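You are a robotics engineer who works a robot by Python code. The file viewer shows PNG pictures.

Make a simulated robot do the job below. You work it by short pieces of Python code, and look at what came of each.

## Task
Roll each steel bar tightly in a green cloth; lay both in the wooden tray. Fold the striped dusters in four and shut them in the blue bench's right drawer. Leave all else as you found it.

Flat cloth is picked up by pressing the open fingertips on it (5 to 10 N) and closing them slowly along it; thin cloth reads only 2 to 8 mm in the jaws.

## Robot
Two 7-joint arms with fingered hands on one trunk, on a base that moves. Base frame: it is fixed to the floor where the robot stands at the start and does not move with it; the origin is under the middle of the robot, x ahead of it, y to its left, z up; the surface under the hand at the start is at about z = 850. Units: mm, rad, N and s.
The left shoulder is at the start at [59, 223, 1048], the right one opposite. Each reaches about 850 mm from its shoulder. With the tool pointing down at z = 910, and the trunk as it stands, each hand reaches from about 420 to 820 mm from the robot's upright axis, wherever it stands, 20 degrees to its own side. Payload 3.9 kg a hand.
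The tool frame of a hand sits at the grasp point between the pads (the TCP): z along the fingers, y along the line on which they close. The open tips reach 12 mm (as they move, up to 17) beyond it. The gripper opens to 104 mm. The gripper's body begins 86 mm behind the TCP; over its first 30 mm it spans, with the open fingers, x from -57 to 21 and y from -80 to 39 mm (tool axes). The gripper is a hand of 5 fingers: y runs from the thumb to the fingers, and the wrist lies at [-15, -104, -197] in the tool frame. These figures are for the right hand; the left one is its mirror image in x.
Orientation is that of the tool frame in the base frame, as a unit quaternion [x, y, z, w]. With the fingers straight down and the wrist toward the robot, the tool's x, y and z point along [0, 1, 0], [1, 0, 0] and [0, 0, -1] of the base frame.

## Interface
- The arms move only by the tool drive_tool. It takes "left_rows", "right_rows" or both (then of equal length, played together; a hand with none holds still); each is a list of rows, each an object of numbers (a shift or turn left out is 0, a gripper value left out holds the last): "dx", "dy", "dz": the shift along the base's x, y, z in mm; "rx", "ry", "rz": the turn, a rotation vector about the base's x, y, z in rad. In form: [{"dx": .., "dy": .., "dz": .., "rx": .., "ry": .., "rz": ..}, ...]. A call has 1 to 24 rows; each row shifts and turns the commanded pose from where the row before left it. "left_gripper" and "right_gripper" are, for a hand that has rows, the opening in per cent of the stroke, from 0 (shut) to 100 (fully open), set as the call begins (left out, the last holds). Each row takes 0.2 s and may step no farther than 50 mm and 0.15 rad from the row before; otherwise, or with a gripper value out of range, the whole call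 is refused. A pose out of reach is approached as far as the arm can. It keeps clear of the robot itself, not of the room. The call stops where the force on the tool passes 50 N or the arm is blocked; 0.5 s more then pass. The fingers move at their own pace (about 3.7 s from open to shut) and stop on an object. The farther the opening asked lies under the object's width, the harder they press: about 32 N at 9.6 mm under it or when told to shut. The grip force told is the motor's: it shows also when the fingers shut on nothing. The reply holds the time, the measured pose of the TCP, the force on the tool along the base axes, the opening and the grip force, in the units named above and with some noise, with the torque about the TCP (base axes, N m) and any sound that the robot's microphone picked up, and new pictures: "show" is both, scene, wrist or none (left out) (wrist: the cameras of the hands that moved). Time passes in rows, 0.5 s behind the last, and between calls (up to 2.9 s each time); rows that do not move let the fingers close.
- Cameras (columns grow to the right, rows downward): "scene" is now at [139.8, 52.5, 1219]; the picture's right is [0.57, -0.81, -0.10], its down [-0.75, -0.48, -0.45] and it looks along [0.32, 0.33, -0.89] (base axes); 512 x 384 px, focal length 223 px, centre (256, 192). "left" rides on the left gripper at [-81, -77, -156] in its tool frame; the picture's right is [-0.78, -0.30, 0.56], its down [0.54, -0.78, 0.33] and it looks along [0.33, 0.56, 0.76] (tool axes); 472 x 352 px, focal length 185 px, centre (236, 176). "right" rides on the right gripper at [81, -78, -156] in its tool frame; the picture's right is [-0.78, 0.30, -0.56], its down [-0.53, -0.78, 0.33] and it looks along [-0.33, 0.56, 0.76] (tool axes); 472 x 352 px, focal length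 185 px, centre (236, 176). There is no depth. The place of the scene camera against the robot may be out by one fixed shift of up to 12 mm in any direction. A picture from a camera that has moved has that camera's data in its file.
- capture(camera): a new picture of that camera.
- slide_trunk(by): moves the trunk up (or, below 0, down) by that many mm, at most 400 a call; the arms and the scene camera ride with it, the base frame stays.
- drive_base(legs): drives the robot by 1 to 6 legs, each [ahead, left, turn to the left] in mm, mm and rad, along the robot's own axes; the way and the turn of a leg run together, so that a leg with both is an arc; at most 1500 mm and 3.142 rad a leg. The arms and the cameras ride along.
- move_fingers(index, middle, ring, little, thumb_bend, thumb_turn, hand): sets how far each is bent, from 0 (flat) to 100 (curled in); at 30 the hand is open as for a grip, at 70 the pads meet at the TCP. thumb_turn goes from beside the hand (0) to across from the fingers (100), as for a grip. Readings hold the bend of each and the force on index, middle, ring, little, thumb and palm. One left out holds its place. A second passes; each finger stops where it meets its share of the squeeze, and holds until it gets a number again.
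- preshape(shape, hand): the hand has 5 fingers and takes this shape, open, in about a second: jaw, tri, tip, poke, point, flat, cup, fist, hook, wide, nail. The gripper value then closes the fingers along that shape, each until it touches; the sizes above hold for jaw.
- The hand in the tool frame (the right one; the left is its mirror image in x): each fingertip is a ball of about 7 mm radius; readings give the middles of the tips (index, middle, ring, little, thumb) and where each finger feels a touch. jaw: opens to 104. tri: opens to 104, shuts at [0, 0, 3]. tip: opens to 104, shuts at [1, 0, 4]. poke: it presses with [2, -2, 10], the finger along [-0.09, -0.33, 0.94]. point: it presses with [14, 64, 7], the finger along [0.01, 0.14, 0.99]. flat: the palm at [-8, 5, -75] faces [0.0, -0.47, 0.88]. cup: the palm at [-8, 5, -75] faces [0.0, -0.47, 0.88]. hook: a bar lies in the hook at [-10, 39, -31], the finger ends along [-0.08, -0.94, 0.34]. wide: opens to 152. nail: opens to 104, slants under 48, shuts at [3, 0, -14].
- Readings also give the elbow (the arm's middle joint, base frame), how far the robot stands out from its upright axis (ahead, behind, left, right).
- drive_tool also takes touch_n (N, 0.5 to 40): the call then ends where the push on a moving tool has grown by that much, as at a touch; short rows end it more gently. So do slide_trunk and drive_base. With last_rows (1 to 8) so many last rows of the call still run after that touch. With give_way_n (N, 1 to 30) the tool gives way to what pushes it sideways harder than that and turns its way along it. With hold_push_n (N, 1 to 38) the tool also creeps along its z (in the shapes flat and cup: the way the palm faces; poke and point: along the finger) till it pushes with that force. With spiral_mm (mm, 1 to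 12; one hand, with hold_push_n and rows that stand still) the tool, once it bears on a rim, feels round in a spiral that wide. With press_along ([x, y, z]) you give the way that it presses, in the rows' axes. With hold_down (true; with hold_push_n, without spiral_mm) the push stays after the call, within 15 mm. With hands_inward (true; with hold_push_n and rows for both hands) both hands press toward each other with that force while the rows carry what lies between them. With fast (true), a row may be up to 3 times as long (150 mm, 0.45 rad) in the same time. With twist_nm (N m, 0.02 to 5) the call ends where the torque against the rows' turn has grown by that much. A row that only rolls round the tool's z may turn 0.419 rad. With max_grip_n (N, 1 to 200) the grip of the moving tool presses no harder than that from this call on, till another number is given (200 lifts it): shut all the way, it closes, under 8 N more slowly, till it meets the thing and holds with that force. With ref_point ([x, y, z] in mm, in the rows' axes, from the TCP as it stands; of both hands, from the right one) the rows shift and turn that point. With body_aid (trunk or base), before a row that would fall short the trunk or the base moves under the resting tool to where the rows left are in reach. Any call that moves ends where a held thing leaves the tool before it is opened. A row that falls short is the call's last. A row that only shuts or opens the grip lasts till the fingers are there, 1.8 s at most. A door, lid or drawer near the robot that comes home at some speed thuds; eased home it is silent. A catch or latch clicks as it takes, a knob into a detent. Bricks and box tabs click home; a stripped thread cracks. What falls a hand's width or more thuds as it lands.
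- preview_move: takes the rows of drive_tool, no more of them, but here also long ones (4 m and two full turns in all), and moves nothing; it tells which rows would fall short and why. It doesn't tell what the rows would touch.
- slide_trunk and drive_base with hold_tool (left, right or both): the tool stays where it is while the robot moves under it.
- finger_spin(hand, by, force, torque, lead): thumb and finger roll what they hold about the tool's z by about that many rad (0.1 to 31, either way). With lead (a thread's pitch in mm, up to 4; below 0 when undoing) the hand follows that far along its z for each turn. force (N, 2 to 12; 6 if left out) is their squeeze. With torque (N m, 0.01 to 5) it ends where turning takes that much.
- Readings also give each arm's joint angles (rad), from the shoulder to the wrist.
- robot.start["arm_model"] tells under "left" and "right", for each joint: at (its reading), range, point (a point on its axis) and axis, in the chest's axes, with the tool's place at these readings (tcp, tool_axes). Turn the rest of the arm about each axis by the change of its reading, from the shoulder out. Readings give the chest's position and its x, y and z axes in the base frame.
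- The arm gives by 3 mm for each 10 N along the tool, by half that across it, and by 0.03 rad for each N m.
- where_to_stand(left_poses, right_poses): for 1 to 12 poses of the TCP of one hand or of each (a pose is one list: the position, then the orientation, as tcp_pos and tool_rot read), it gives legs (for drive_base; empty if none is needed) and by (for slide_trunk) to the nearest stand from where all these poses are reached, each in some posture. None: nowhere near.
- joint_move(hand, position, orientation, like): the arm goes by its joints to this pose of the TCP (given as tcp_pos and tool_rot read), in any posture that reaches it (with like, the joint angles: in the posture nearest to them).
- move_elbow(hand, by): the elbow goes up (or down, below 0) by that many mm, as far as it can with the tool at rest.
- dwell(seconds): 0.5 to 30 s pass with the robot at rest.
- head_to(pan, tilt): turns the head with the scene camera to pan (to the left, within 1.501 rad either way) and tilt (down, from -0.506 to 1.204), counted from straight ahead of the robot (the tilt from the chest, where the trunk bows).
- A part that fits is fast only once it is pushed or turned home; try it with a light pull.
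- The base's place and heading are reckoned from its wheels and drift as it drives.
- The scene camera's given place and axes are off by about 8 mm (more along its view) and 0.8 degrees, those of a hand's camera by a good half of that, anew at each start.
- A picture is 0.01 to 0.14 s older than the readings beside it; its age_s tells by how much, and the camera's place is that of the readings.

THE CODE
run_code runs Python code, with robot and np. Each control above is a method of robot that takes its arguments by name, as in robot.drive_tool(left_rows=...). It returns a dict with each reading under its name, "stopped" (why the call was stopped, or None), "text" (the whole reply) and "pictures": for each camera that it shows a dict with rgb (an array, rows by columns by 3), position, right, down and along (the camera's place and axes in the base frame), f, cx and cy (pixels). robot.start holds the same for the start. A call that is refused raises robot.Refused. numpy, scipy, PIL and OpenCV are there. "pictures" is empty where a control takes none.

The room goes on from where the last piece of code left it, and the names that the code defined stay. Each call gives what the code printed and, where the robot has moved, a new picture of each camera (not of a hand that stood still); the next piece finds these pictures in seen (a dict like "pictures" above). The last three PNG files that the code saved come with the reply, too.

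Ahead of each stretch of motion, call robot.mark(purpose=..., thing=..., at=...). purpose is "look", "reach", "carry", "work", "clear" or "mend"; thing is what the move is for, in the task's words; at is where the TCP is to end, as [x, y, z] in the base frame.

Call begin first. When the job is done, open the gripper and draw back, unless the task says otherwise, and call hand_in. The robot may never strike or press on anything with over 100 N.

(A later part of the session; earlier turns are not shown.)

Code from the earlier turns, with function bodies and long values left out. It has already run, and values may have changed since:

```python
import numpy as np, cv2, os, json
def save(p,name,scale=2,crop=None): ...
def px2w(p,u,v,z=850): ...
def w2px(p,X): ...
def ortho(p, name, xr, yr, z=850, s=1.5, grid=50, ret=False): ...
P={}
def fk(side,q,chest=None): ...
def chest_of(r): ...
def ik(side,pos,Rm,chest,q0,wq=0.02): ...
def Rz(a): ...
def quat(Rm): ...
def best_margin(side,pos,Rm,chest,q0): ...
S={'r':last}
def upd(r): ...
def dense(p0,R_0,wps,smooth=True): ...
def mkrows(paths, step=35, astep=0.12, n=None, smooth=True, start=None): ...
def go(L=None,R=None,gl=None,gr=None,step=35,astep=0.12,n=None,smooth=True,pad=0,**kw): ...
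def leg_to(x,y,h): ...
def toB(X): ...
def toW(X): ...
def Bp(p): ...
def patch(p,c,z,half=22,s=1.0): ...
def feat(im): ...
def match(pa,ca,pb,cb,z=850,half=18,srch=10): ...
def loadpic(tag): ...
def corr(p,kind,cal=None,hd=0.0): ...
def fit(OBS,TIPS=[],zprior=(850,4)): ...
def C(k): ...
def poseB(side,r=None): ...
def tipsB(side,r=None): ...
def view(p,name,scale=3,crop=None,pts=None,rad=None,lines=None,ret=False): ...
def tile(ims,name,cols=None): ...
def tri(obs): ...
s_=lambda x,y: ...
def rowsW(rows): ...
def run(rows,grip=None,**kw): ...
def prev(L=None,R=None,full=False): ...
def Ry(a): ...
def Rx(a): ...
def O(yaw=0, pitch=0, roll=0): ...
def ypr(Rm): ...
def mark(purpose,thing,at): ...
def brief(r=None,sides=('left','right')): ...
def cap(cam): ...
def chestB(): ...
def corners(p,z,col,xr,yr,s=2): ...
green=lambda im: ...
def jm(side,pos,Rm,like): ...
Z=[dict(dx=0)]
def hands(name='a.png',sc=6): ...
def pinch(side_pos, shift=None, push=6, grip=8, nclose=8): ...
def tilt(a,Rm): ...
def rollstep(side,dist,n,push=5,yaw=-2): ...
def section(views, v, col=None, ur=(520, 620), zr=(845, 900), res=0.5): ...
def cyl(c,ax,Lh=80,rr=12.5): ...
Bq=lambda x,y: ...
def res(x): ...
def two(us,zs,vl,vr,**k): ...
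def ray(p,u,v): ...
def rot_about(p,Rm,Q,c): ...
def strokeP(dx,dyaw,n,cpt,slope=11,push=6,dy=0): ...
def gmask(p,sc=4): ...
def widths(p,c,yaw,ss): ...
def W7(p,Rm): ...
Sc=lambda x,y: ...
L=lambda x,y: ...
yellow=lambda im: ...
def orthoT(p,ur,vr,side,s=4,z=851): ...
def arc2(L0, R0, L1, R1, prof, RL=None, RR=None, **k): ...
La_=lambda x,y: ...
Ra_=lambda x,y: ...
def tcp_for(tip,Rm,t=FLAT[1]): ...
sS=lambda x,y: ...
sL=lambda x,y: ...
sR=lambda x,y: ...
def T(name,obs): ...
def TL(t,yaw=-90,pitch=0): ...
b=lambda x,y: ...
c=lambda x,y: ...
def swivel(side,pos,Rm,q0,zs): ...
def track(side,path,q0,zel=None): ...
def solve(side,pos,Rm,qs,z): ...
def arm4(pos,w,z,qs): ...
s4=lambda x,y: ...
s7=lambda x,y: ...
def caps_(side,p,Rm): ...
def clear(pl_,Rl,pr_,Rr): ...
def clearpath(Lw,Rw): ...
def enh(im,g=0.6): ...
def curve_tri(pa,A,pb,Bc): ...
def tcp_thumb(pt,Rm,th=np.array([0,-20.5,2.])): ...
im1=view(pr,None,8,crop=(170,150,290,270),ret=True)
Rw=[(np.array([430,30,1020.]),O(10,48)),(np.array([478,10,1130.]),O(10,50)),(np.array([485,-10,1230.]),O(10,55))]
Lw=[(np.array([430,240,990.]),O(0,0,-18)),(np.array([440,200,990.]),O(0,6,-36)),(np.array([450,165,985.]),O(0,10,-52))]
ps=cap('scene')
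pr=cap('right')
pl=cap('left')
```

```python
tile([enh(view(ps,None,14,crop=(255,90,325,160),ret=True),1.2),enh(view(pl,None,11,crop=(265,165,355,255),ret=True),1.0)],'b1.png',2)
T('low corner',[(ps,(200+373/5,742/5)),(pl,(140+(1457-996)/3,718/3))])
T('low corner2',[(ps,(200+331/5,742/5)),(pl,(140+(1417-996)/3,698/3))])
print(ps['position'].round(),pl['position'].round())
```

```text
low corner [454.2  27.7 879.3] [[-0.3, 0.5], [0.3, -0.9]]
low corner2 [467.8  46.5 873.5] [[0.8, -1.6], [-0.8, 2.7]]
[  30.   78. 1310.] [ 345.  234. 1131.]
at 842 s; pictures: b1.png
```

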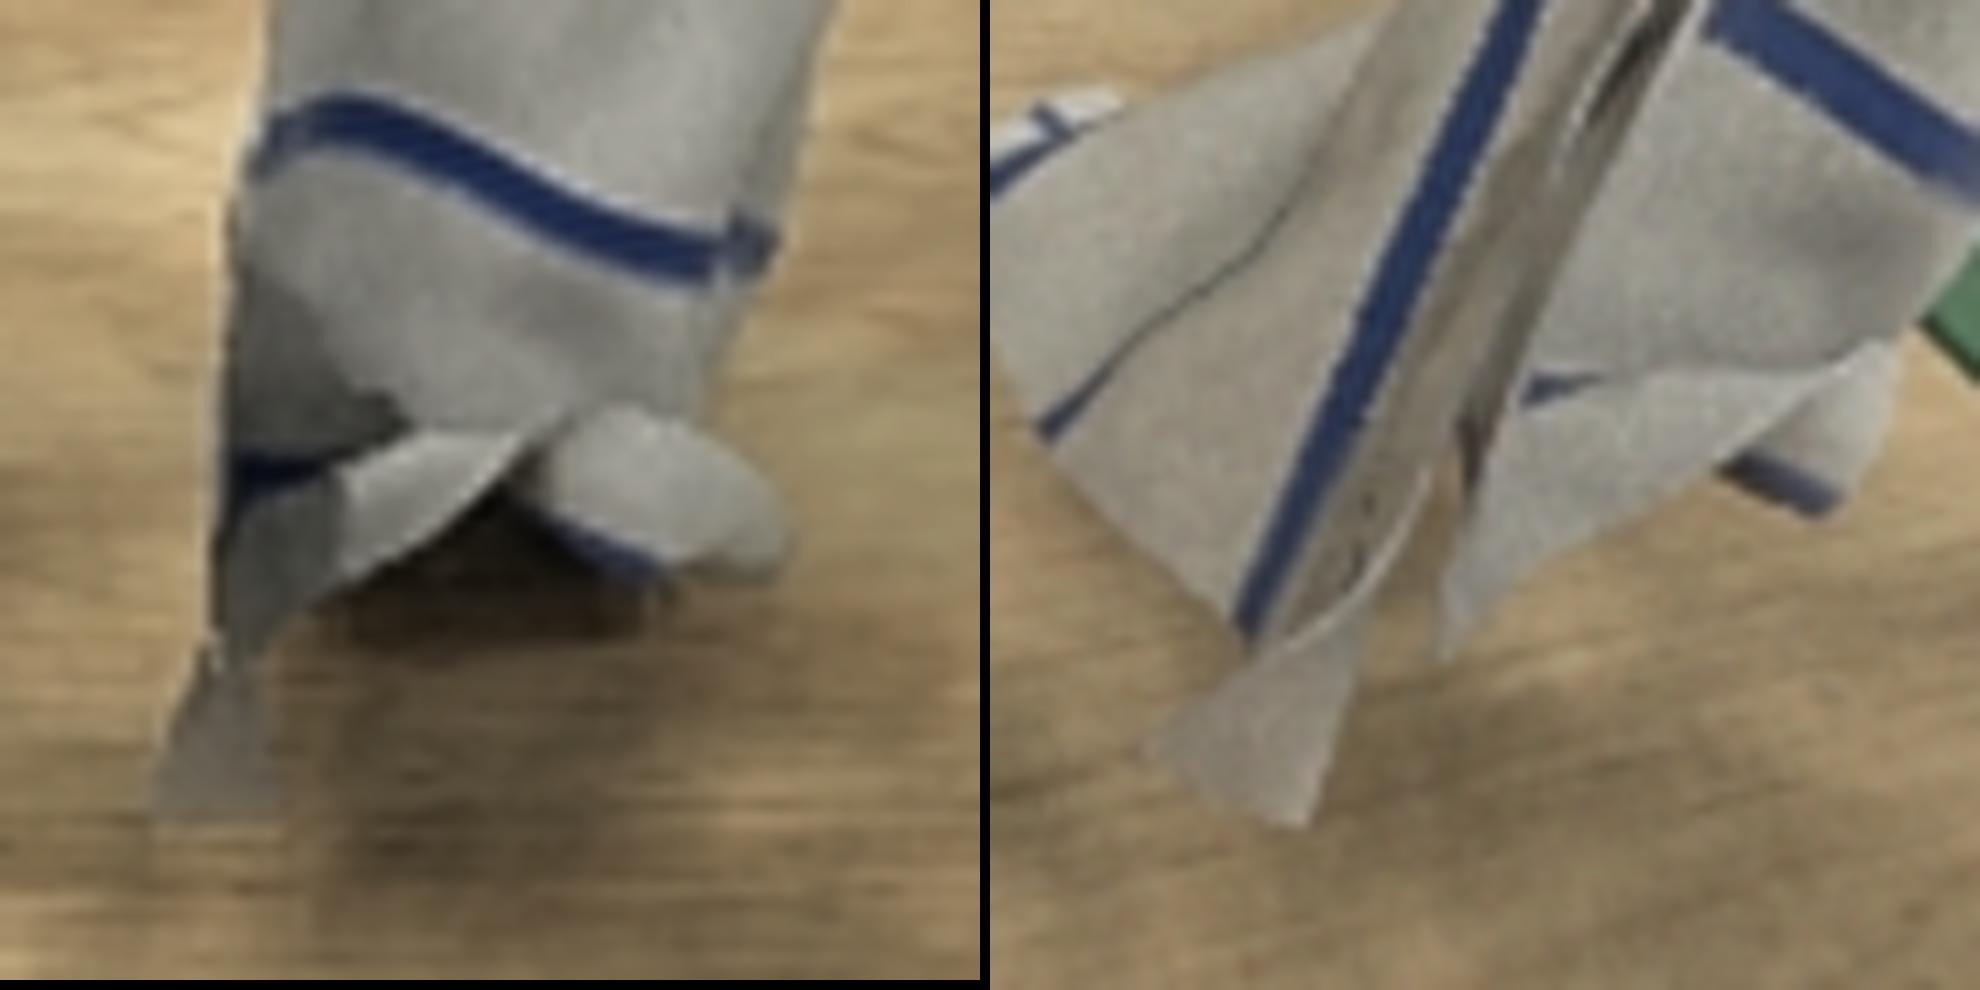

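View /workdir/runs/start0/b1.png

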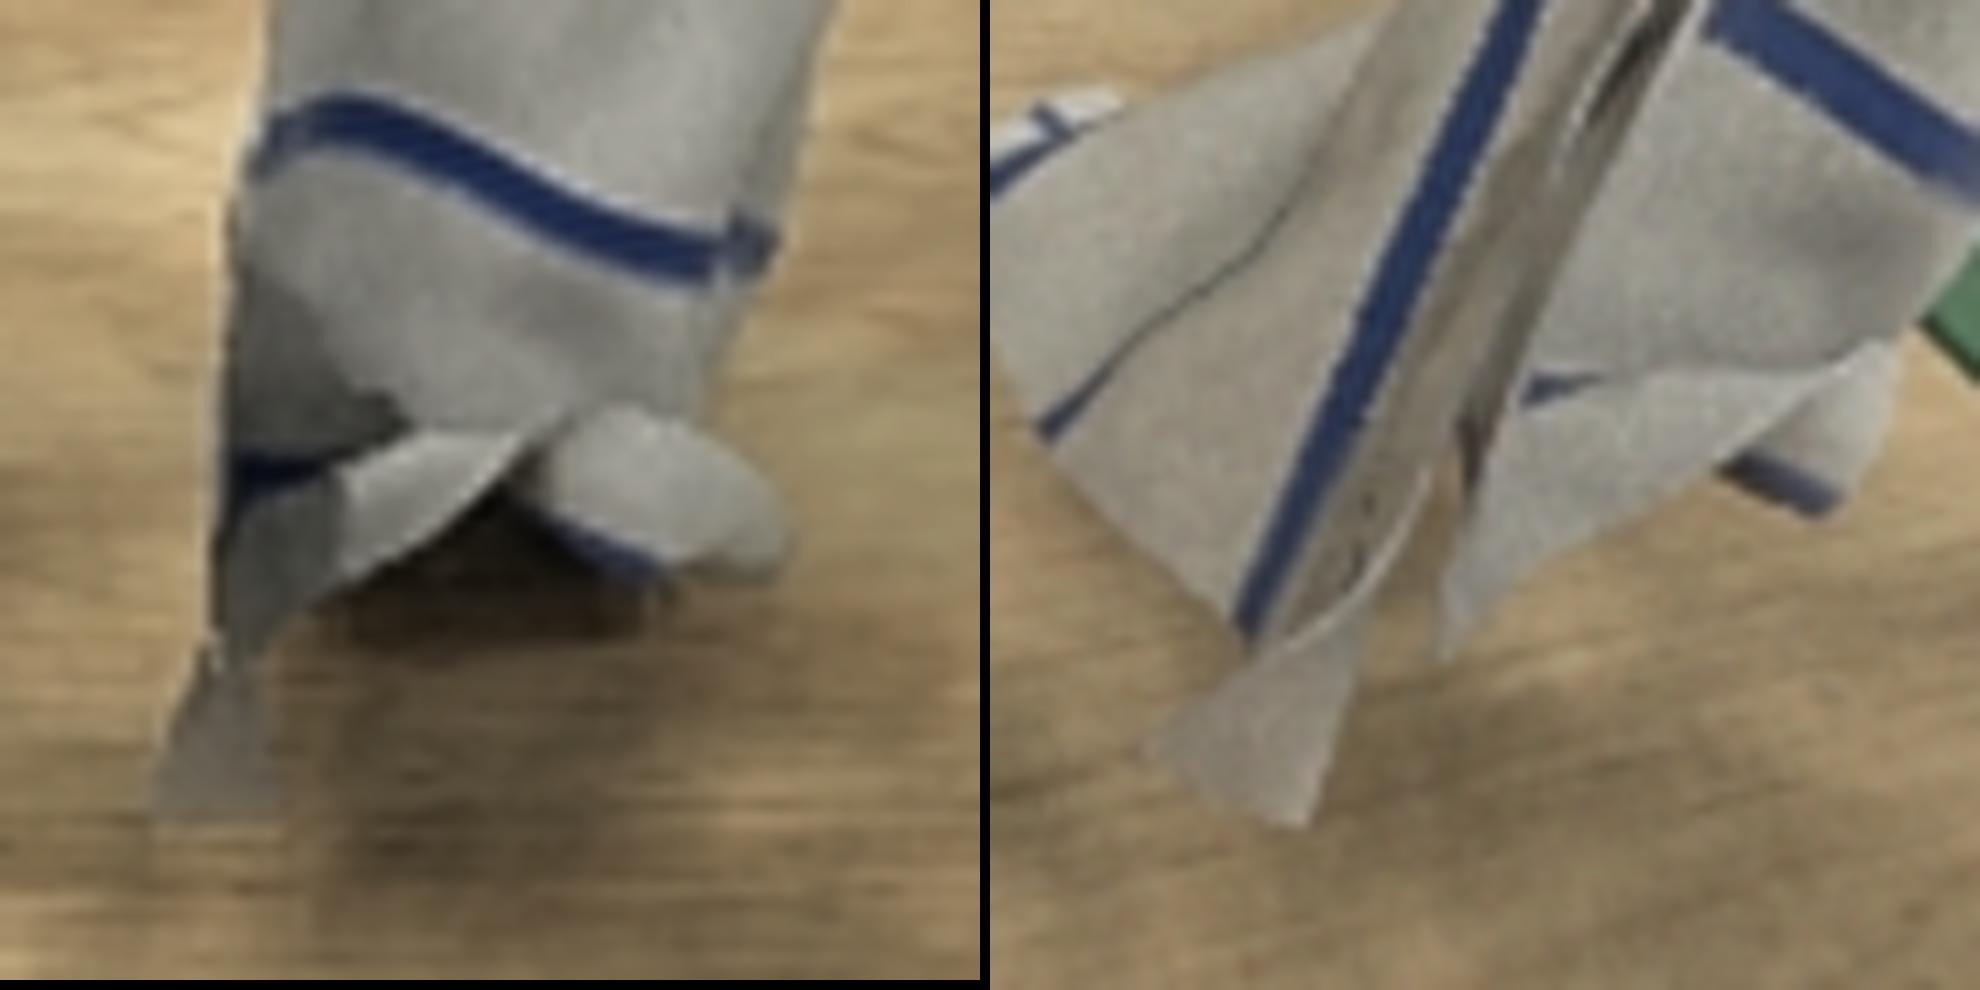

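```python
Lp=lambda x,y:(265+(x-990)/11,165+y/11); Sp=lambda x,y:(255+x/14,90+y/14)
T('tip',[(ps,Sp(232,682)),(pl,Lp(1443,660))])
T('stripe5 end',[(ps,Sp(225,500)),(pl,Lp(1525,395))])
T('stripe4 end',[(ps,Sp(248,175)),(pl,Lp(1712,18))])
T('low edge top',[(ps,Sp(560,415)),(pl,Lp(1870,350))])
T('stripe3 end',[(ps,(200+399/5,340/5)),(pl,(140+(1657-996)/3,352/3))])
T('stripe2 end',[(ps,(200+455/5,150/5)),(pl,(140+(1795-996)/3,165/3))])
# back layer edge, assuming it lies near v=30..40
for q in [(1430,470),(1380,580),(1465,420),(1560,170)]:
    d=ray(pl,*Lp(*q)); print(q,[ (pl['position']+d*(v-pl['position'][1])/d[1]).round() for v in (25,35)])
```

```text
tip [445.5  37.  927.5] [[0.5, -1.2], [-0.5, 2.1]]
stripe5 end [454.6  39.3 964.9] [[0.9, -3.0], [-0.9, 5.1]]
stripe4 end [ 462.3   39.9 1020.1] [[0.4, -3.0], [-0.7, 4.9]]
low edge top [452.4 -13.1 976.4] [[0.1, -0.4], [-0.1, 0.6]]
stripe3 end [ 474.    30.5 1082.8] [[-0.0, -1.0], [-0.2, 1.7]]
stripe2 end [ 480.3   16.  1142.9] [[-0.0, -0.1], [-0.0, 0.2]]
(1430, 470) [array([471.,  25., 938.]), array([465.,  35., 948.])]
(1380, 580) [array([468.,  25., 918.]), array([462.,  35., 928.])]
(1465, 420) [array([471.,  25., 949.]), array([465.,  35., 958.])]
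(1560, 170) [array([480.,  25., 988.]), array([474.,  35., 995.])]
at 842 s; pictures: none, as the robot has not moved
```

```python
Rl=O(0,5,-65)
Lw=[(np.array([444,105,965.]),O(0,7,-61)),(np.array([443,62,950.]),Rl)]
prev(L=Lw+[(np.array([443,32,946.]),Rl)])
mark('reach','white and blue striped duster',[446,32,946])
go(L=Lw,gl=21,step=25,pad=1)
brief(); print(tipsB('left').round())
ps=cap('scene'); pl=cap('left')
tile([view(ps,None,12,crop=(235,85,315,160),ret=True),view(pl,None,8,crop=(200,150,320,270),ret=True)],'a_o.png',2)
```

```text
PREV: every row is in reach
t 844.7 stopped: None
  left [442.8  61.8 949.9] [  0.4   4.9 -65.3] F [ 0.7  0.2 -0.5] gap 20.7 grip 0.1 ff [0.1, 0.1, 0.0, 0.0, 0.0, 0.0] elb [151. 479. 937.] m 0.64 j4
  right [ 484.9  -10.5 1229.5] [ 9.8 55.1 -0. ] F [ 0.   0.  -0.4] gap 0.0 grip 11.0 ff [0.0, 0.1, 0.1, 0.0, 0.1, 0.1] elb [ 238. -274. 1041.] m 0.48 j4
[[460.  54. 957.]
 [462.  62. 942.]
 [435. 123. 950.]
 [435. 133. 942.]
 [425.  59. 947.]]
at 845 s; pictures: scene, left, a_o.png
```

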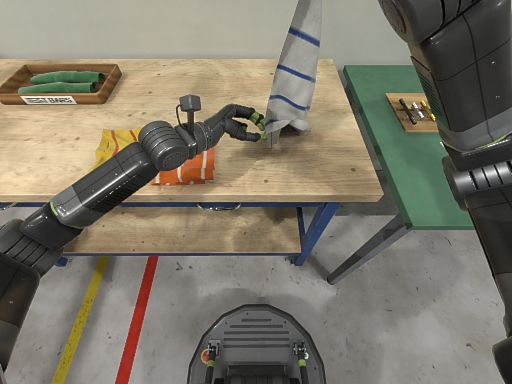

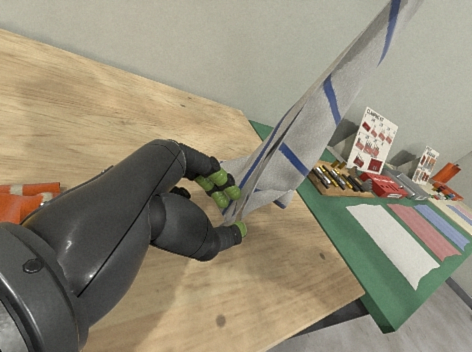

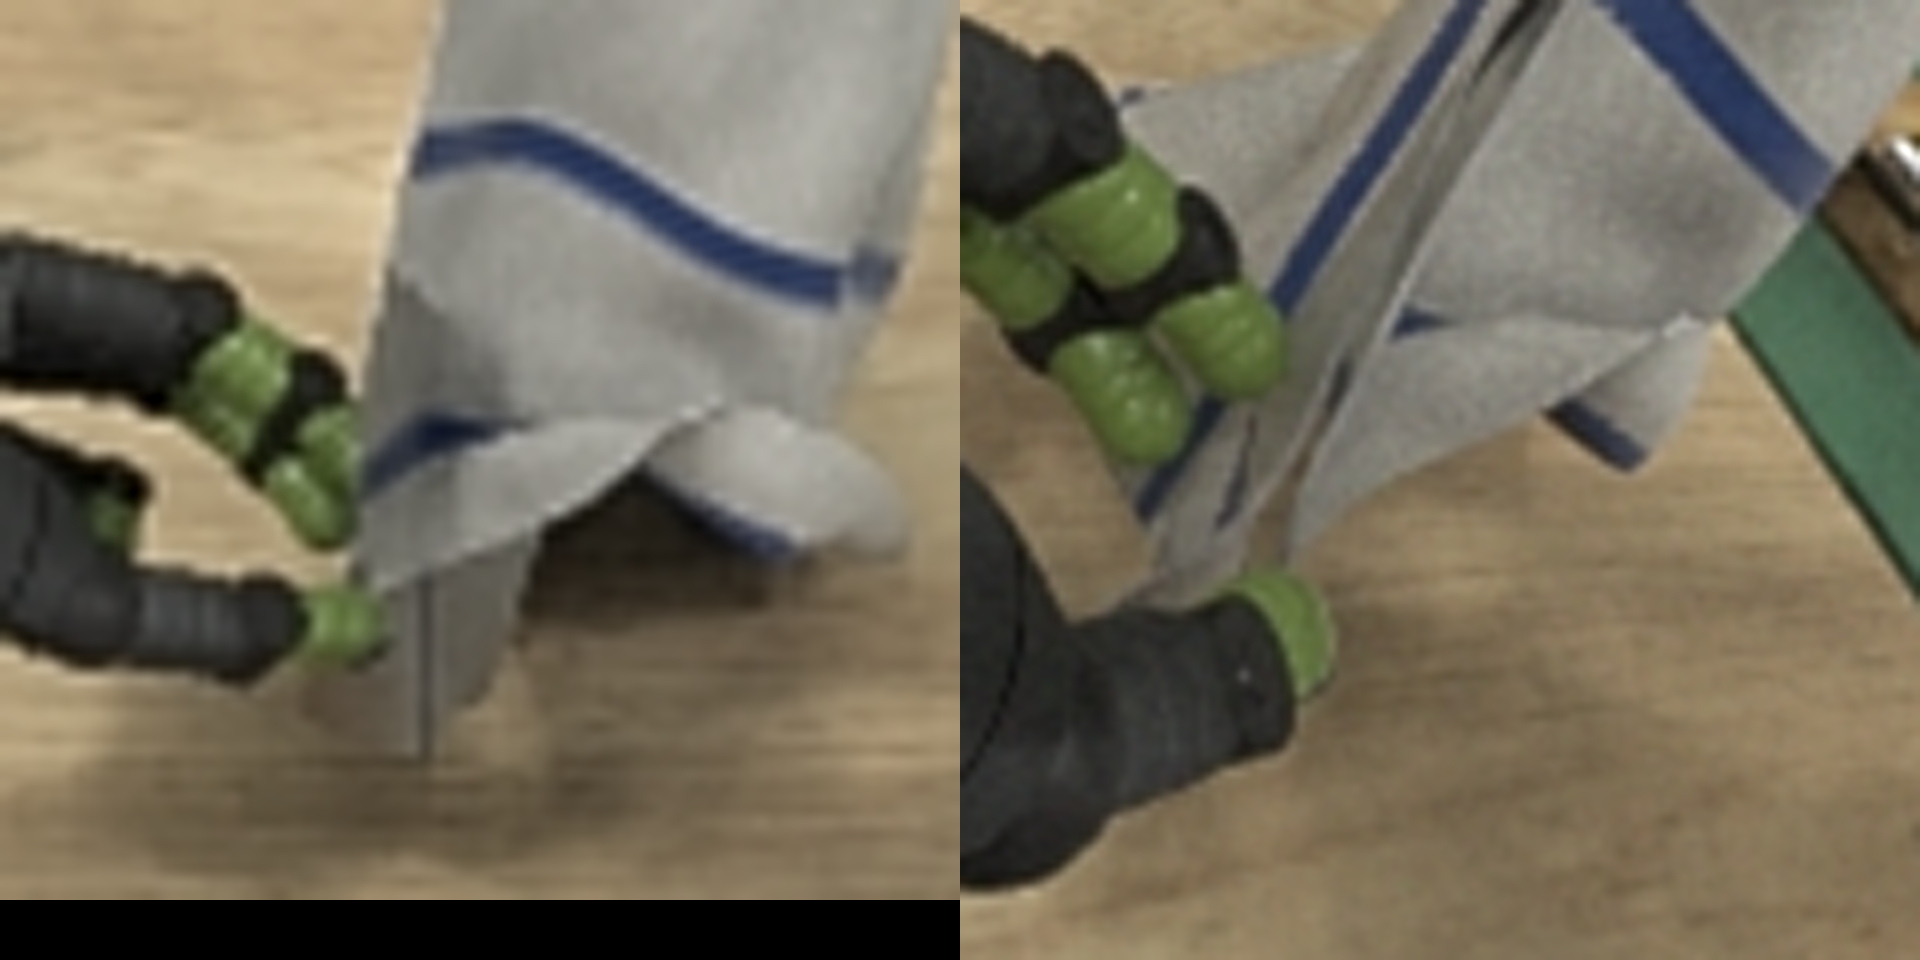

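```python
Lp=lambda x,y:(200+(x-960)/8,150+y/8); Sp=lambda x,y:(235+x/12,85+y/12)
T('tip',[(ps,Sp(358,598)),(pl,Lp(1286,578))])
T('stripe5 end',[(ps,Sp(362,488)),(pl,Lp(1397,328))])
T('low edge top',[(ps,Sp(720,402)),(pl,Lp(1690,315))])
T('thumb',[(ps,Sp(348,625)),(pl,Lp(1278,640))])
T('mid',[(ps,Sp(325,515)),(pl,Lp(1138,415))])
for q in [(1255,520),(1300,440),(1345,350)]:
    d=ray(pl,*Lp(*q)); print(q,[ (pl['position']+d*(v-pl['position'][1])/d[1]).round() for v in (20,30,40)])
```

```text
tip [430.6  55.6 949.2] [[-0.0, 0.1], [0.1, -0.2]]
stripe5 end [439.3  54.3 977.5] [[0.6, -3.0], [-2.0, 6.7]]
low edge top [455.  -13.5 976.3] [[-0.0, 0.1], [0.0, -0.1]]
thumb [424.   58.1 947.4] [[-0.2, 0.4], [0.5, -0.9]]
mid [463.7  61.6 940.4] [[-0.2, 0.5], [0.5, -0.9]]
(1255, 520) [array([469.,  20., 903.]), array([461.,  30., 915.]), array([453.,  40., 928.])]
(1300, 440) [array([472.,  20., 921.]), array([464.,  30., 933.]), array([455.,  40., 944.])]
(1345, 350) [array([476.,  20., 940.]), array([467.,  30., 950.]), array([459.,  40., 960.])]
at 845 s; pictures: none, as the robot has not moved
```

```python
ps2=cap('scene'); pl2=cap('left'); ps3=cap('scene')
tile([view(ps2,None,12,crop=(235,85,315,160),ret=True),view(pl2,None,8,crop=(200,150,320,270),ret=True),view(ps3,None,12,crop=(235,85,315,160),ret=True),view(P['bh_s0'],None,12,crop=(235,85,315,160),ret=True)],'b1.png',2)
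```

```text
at 845 s; pictures: b1.png
```

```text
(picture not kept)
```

View /workdir/runs/start0/b1.png

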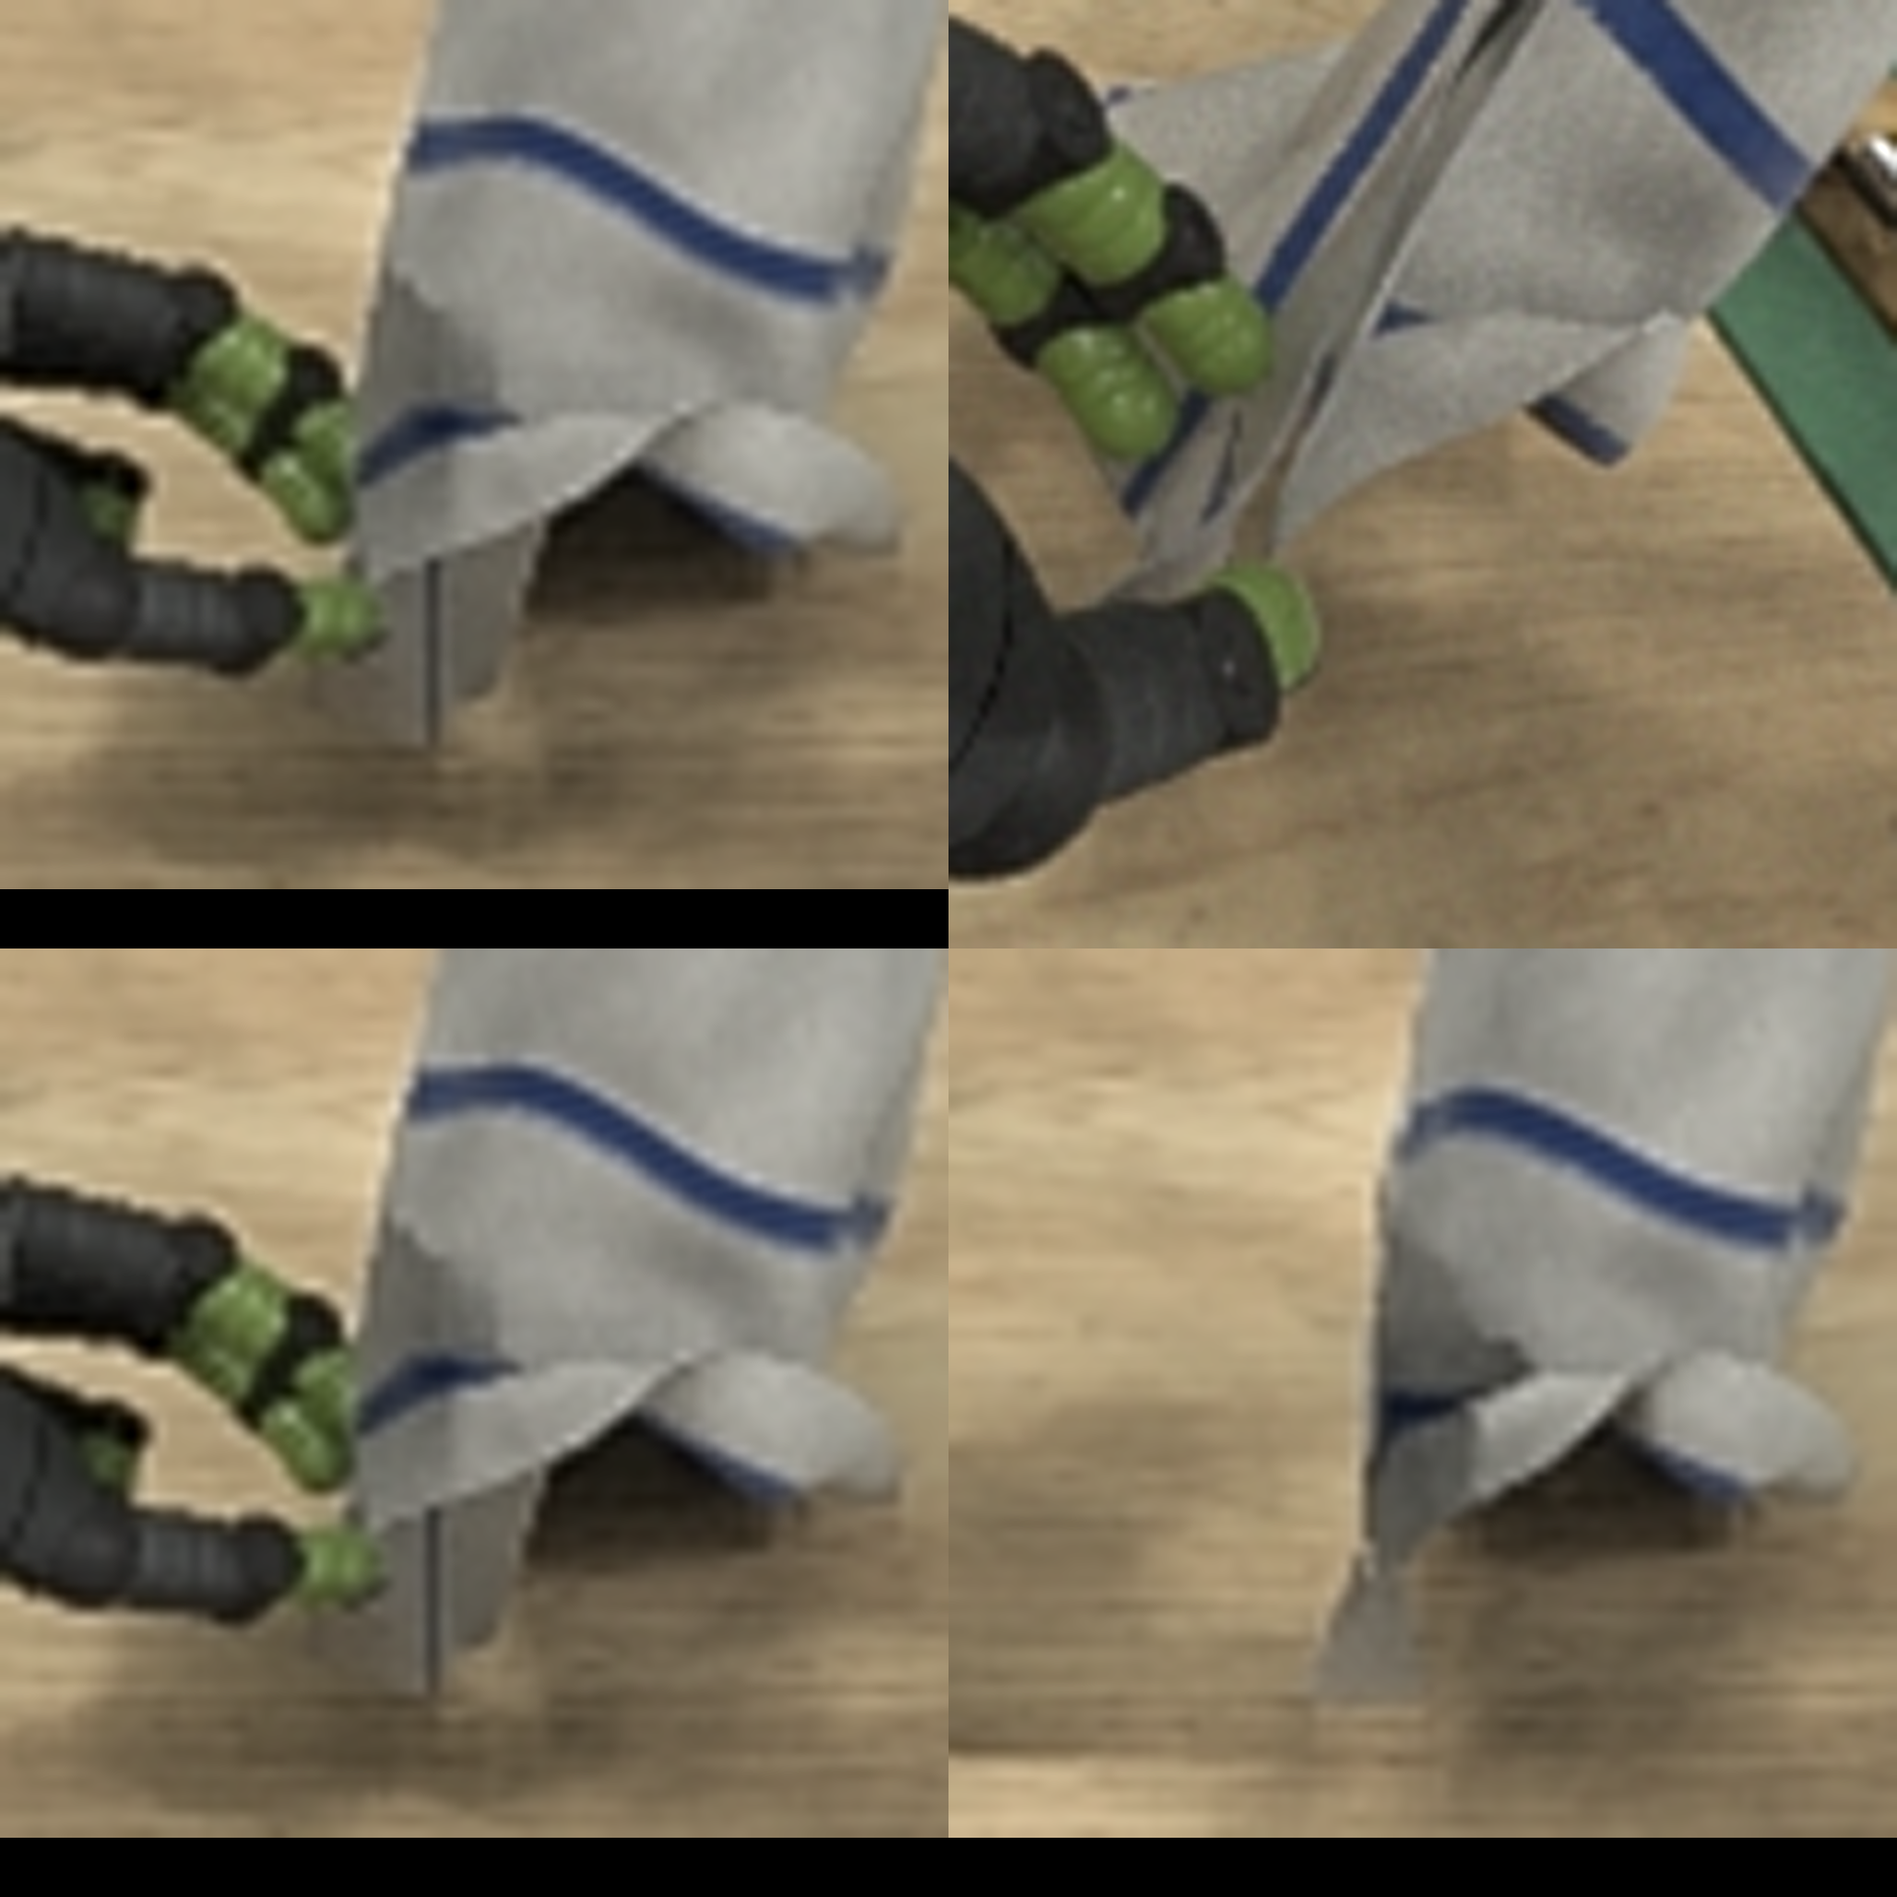

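```python
go(L=[(np.array([435,61,955.]),None),(np.array([434,47,961.]),None)],step=8,pad=1)
pl=cap('left'); ps=cap('scene'); im=[view(ps,None,10,crop=(235,85,315,160),ret=True),view(pl,None,7,crop=(200,150,314,257),ret=True)]
run({'left':Z*3},{'left':0},max_grip_n=11)
brief(sides=['left']); print(S['r']['left_fingertips'])
pl=cap('left'); ps=cap('scene')
tile(im+[view(ps,None,10,crop=(235,85,315,160),ret=True),view(pl,None,7,crop=(200,150,314,257),ret=True)],'a_o.png',2)
```

```text
t 849.1 stopped: None
  left [434.2  47.8 960.5] [  0.3   4.9 -65.2] F [ 0.4  0.4 -0.4] gap 0.0 grip 10.7 ff [0.0, 0.1, 0.0, 0.0, 0.0, 0.0] elb [155. 470. 933.] m 0.60 j4
[[-8.8, 1.2, 3.3], [9.1, 1.1, 5.0], [25.4, -7.1, -57.8], [36.0, -8.7, -63.8], [0.4, -4.0, 4.1]]
at 850 s; pictures: scene, left, a_o.png
```

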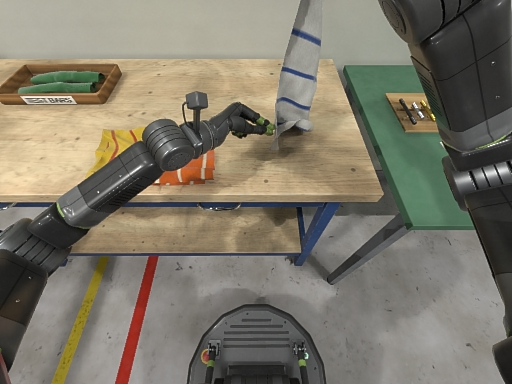

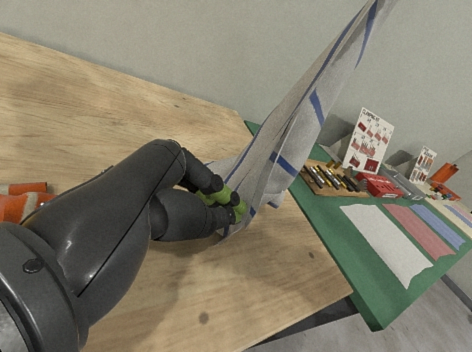

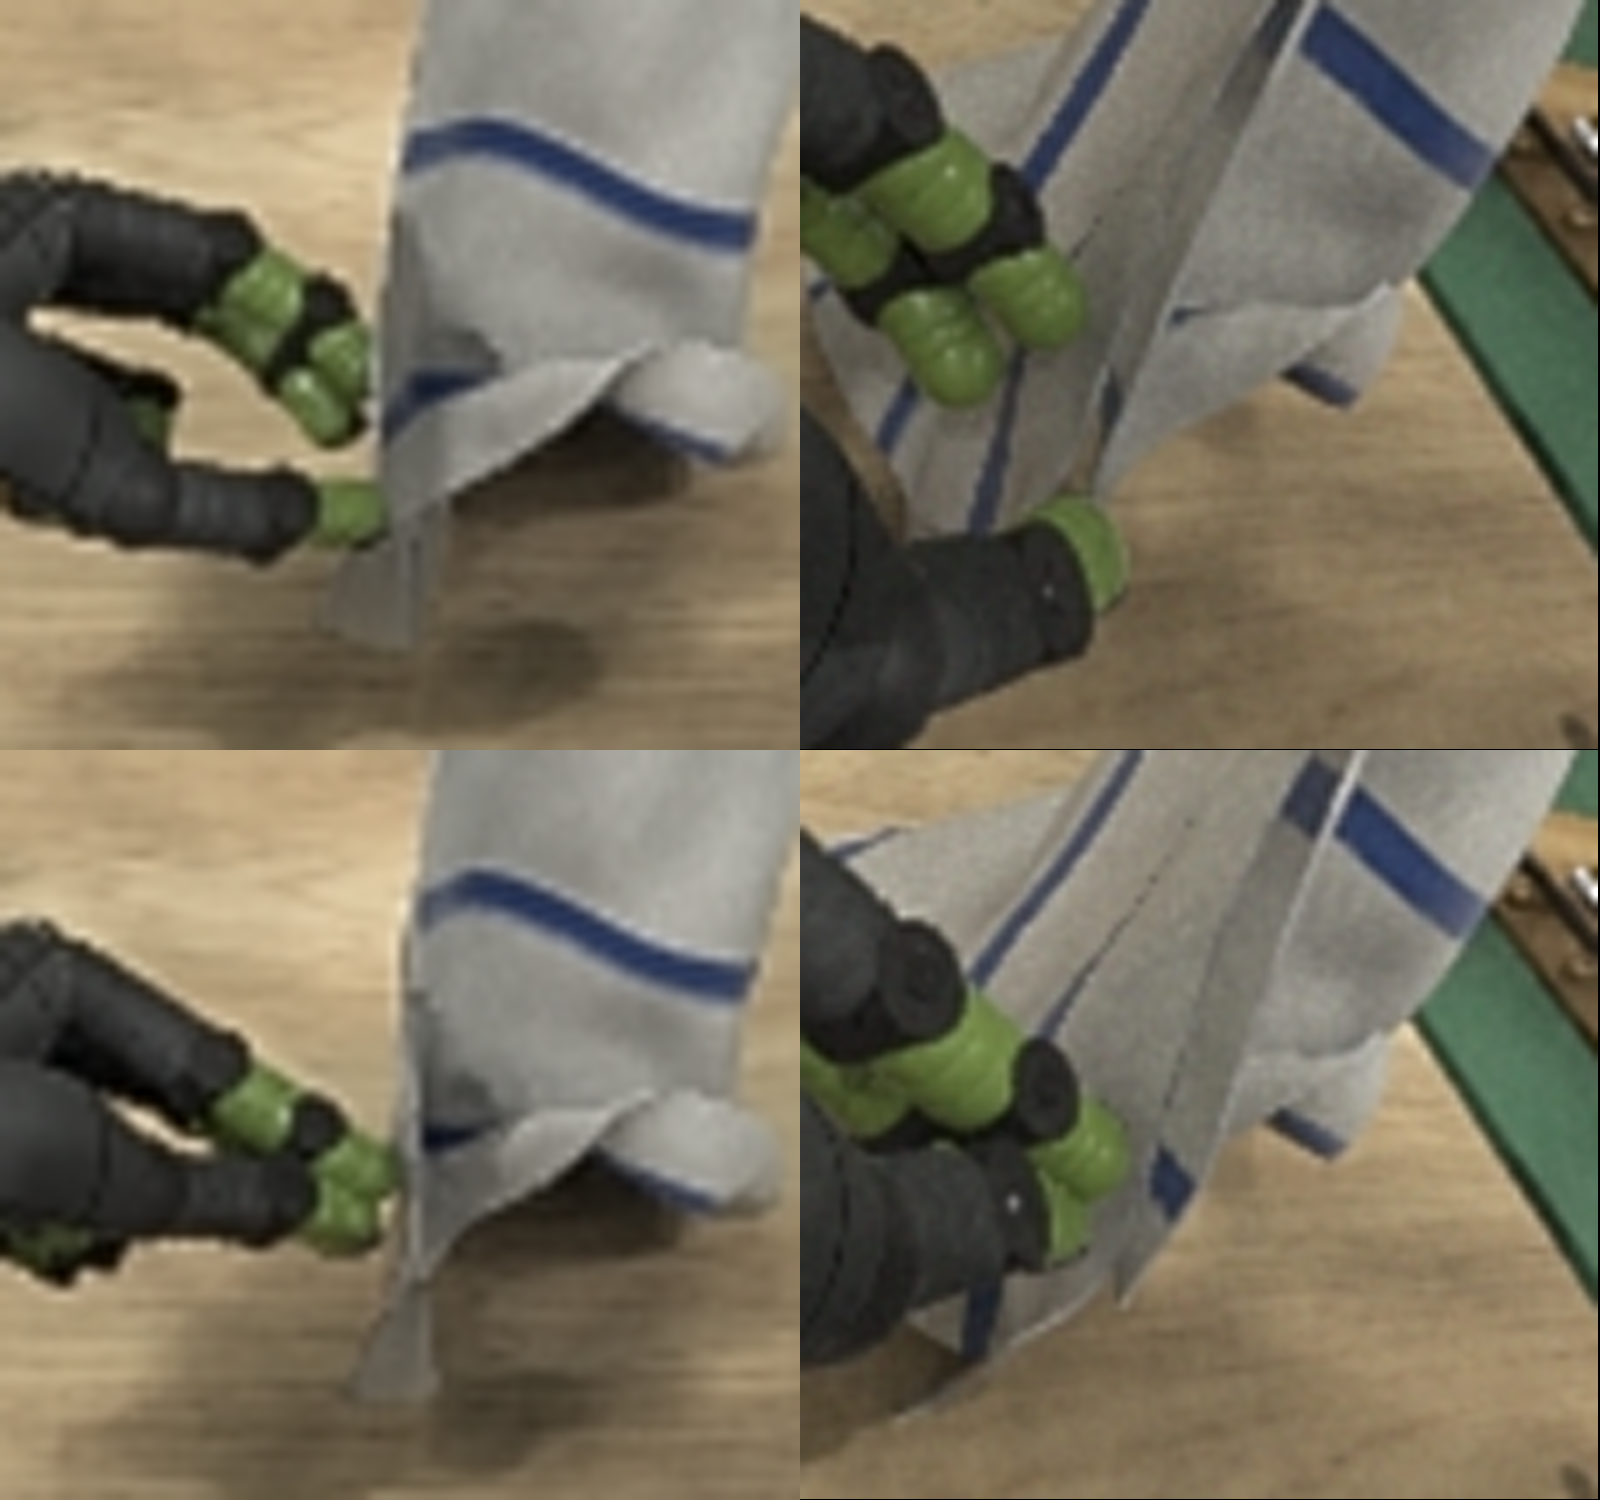

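```python
ps=cap('scene'); pl=cap('left')
tile([view(ps,None,14,crop=(245,90,315,160),ret=True),view(pl,None,12,crop=(215,165,297,247),ret=True)],'b1.png',2)
print(pl['position'].round())
```

```text
[ 343.  151. 1096.]
at 853 s; pictures: b1.png
```

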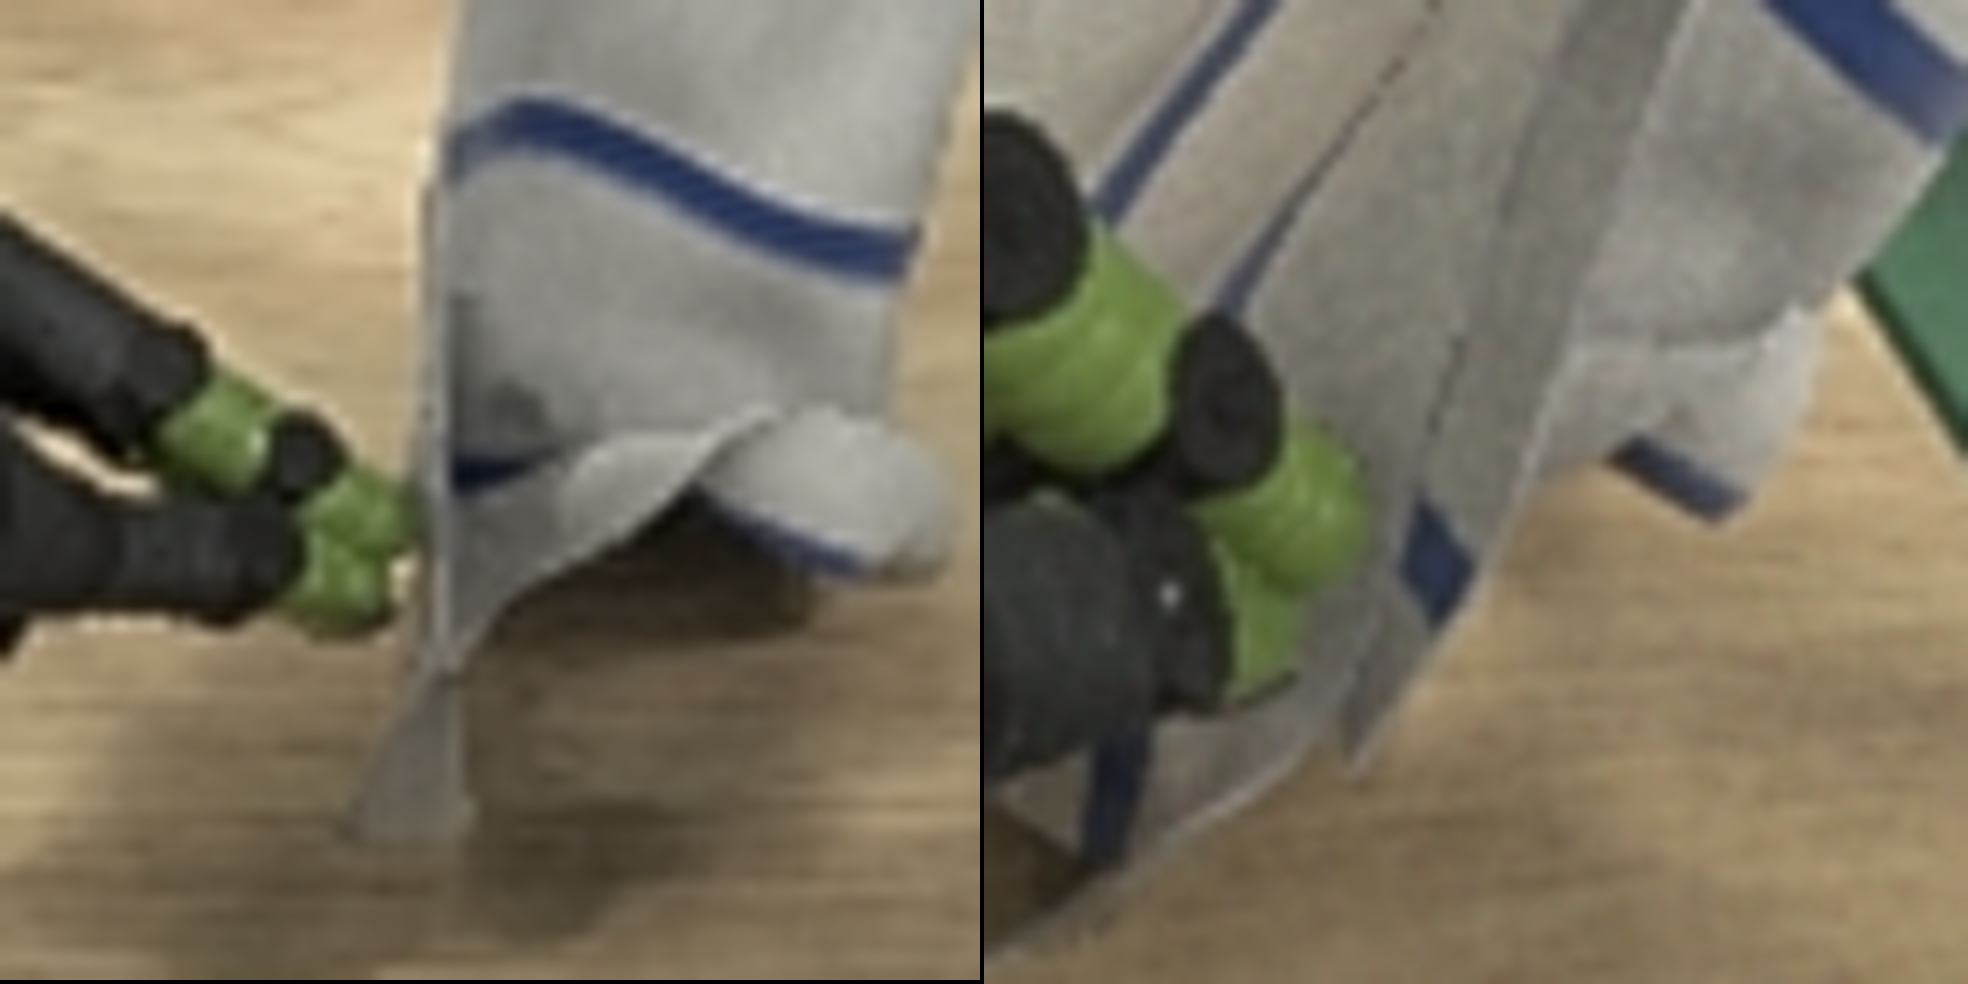

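View /workdir/runs/start0/b1.png

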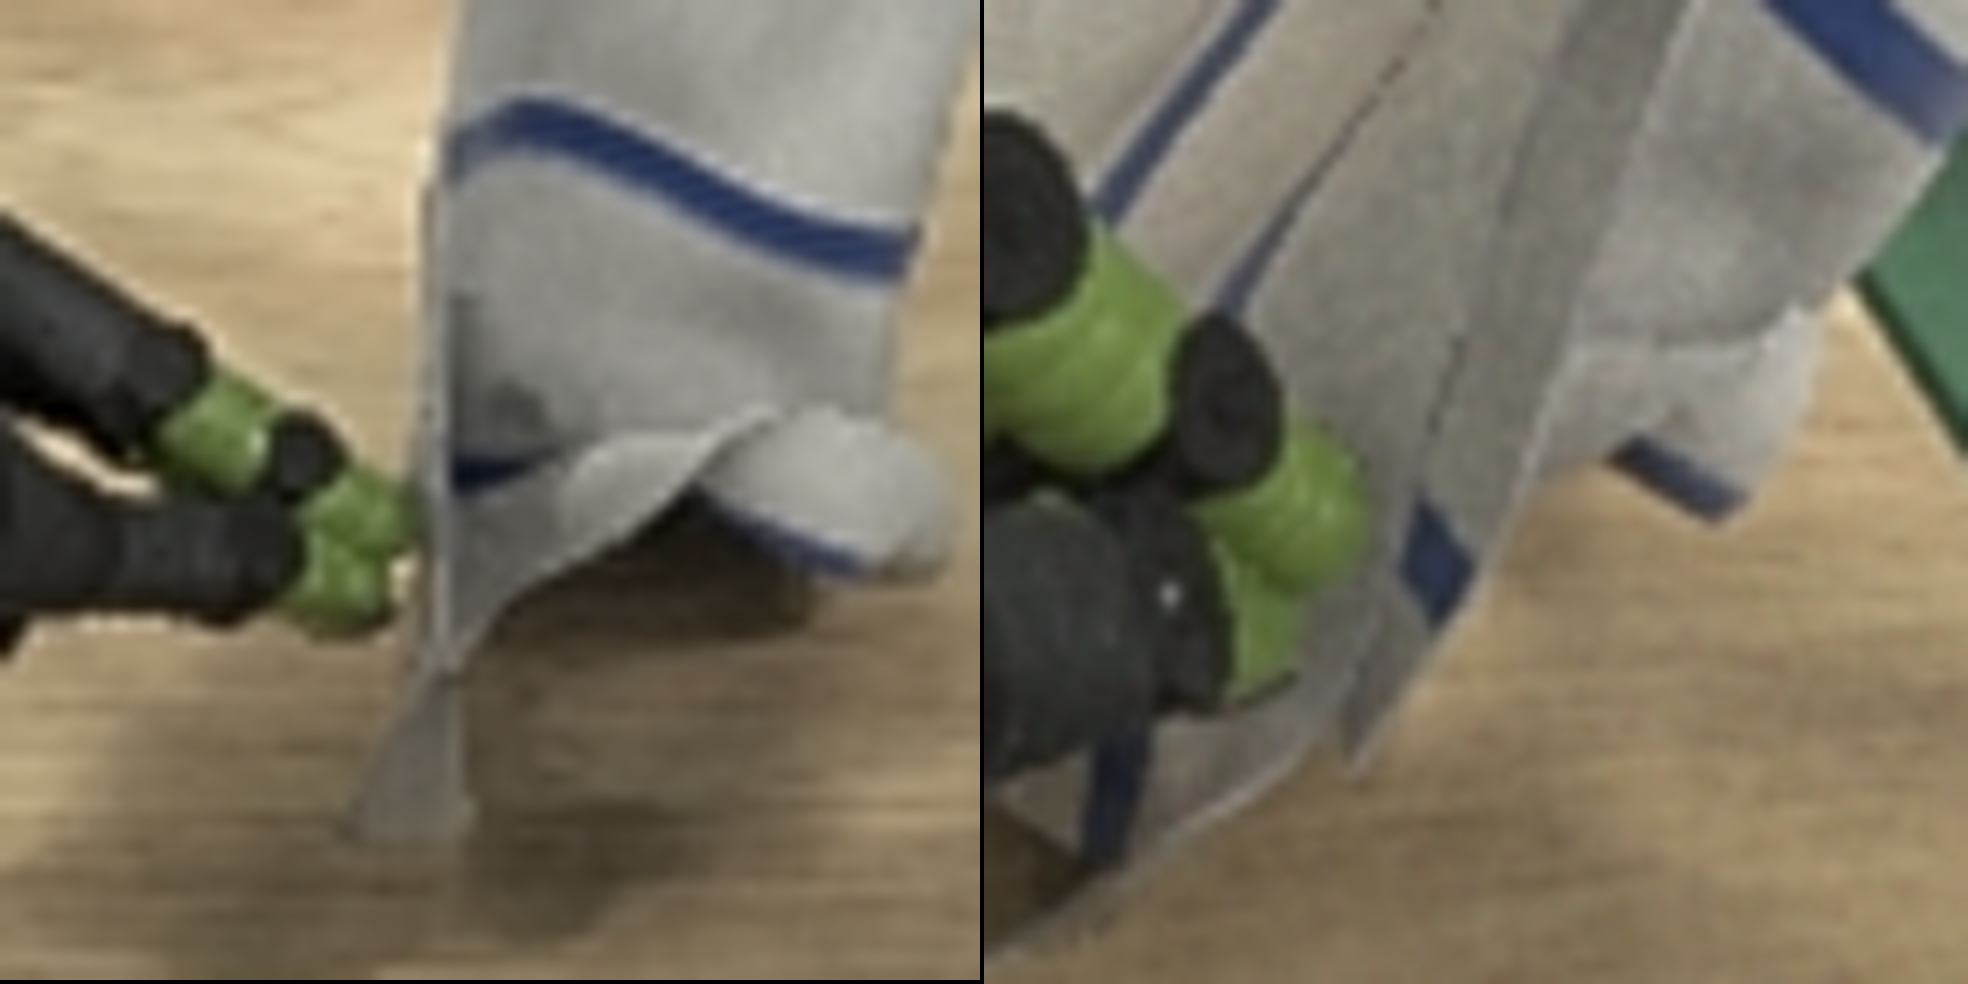

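```python
Lp=lambda x,y:(215+(x-984)/12,165+y/12); Sp=lambda x,y:(245+x/14,90+y/14)
T('tip',[(ps,Sp(448,683)),(pl,Lp(1352,778))])
print(curve_tri(pl,[Lp(1460,600),Lp(1412,535),Lp(1345,735),Lp(1570,350),Lp(1465,330)],ps,[Sp(440,200),Sp(440,500),Sp(445,690)]))
print('back edge',curve_tri(pl,[Lp(1380,620),Lp(1300,760),Lp(1180,835)],ps,[Sp(425,200),Sp(420,600),Sp(400,720),Sp(350,830)]))
T('low edge top',[(ps,Sp(770,412)),(pl,Lp(1805,312))])
```

```text
tip [420.8  27.5 945.7] [[-0.1, 0.2], [0.2, -0.4]]
[[4.229e+02 3.010e+01 9.702e+02 1.000e-01]
 [4.313e+02 2.960e+01 9.676e+02 0.000e+00]
 [4.241e+02 2.780e+01 9.468e+02 0.000e+00]
 [4.294e+02 3.200e+01 9.954e+02 1.000e-01]
 [4.400e+02 3.070e+01 9.852e+02 2.000e-01]]
back edge [[4.258e+02 3.280e+01 9.629e+02 3.000e-01]
 [4.217e+02 3.400e+01 9.472e+02 1.000e-01]
 [4.251e+02 3.580e+01 9.284e+02 0.000e+00]]
low edge top [450.6 -24.4 977.8] [[0.0, -0.2], [-0.1, 0.3]]
at 853 s; pictures: none, as the robot has not moved
```

```python
tile([enh(view(ps,None,6,crop=(230,0,350,165),ret=True),1.2),enh(view(pl,None,4,crop=(180,20,400,270),ret=True),1.0)],'b1.png',2)
```

```text
at 853 s; pictures: b1.png
```

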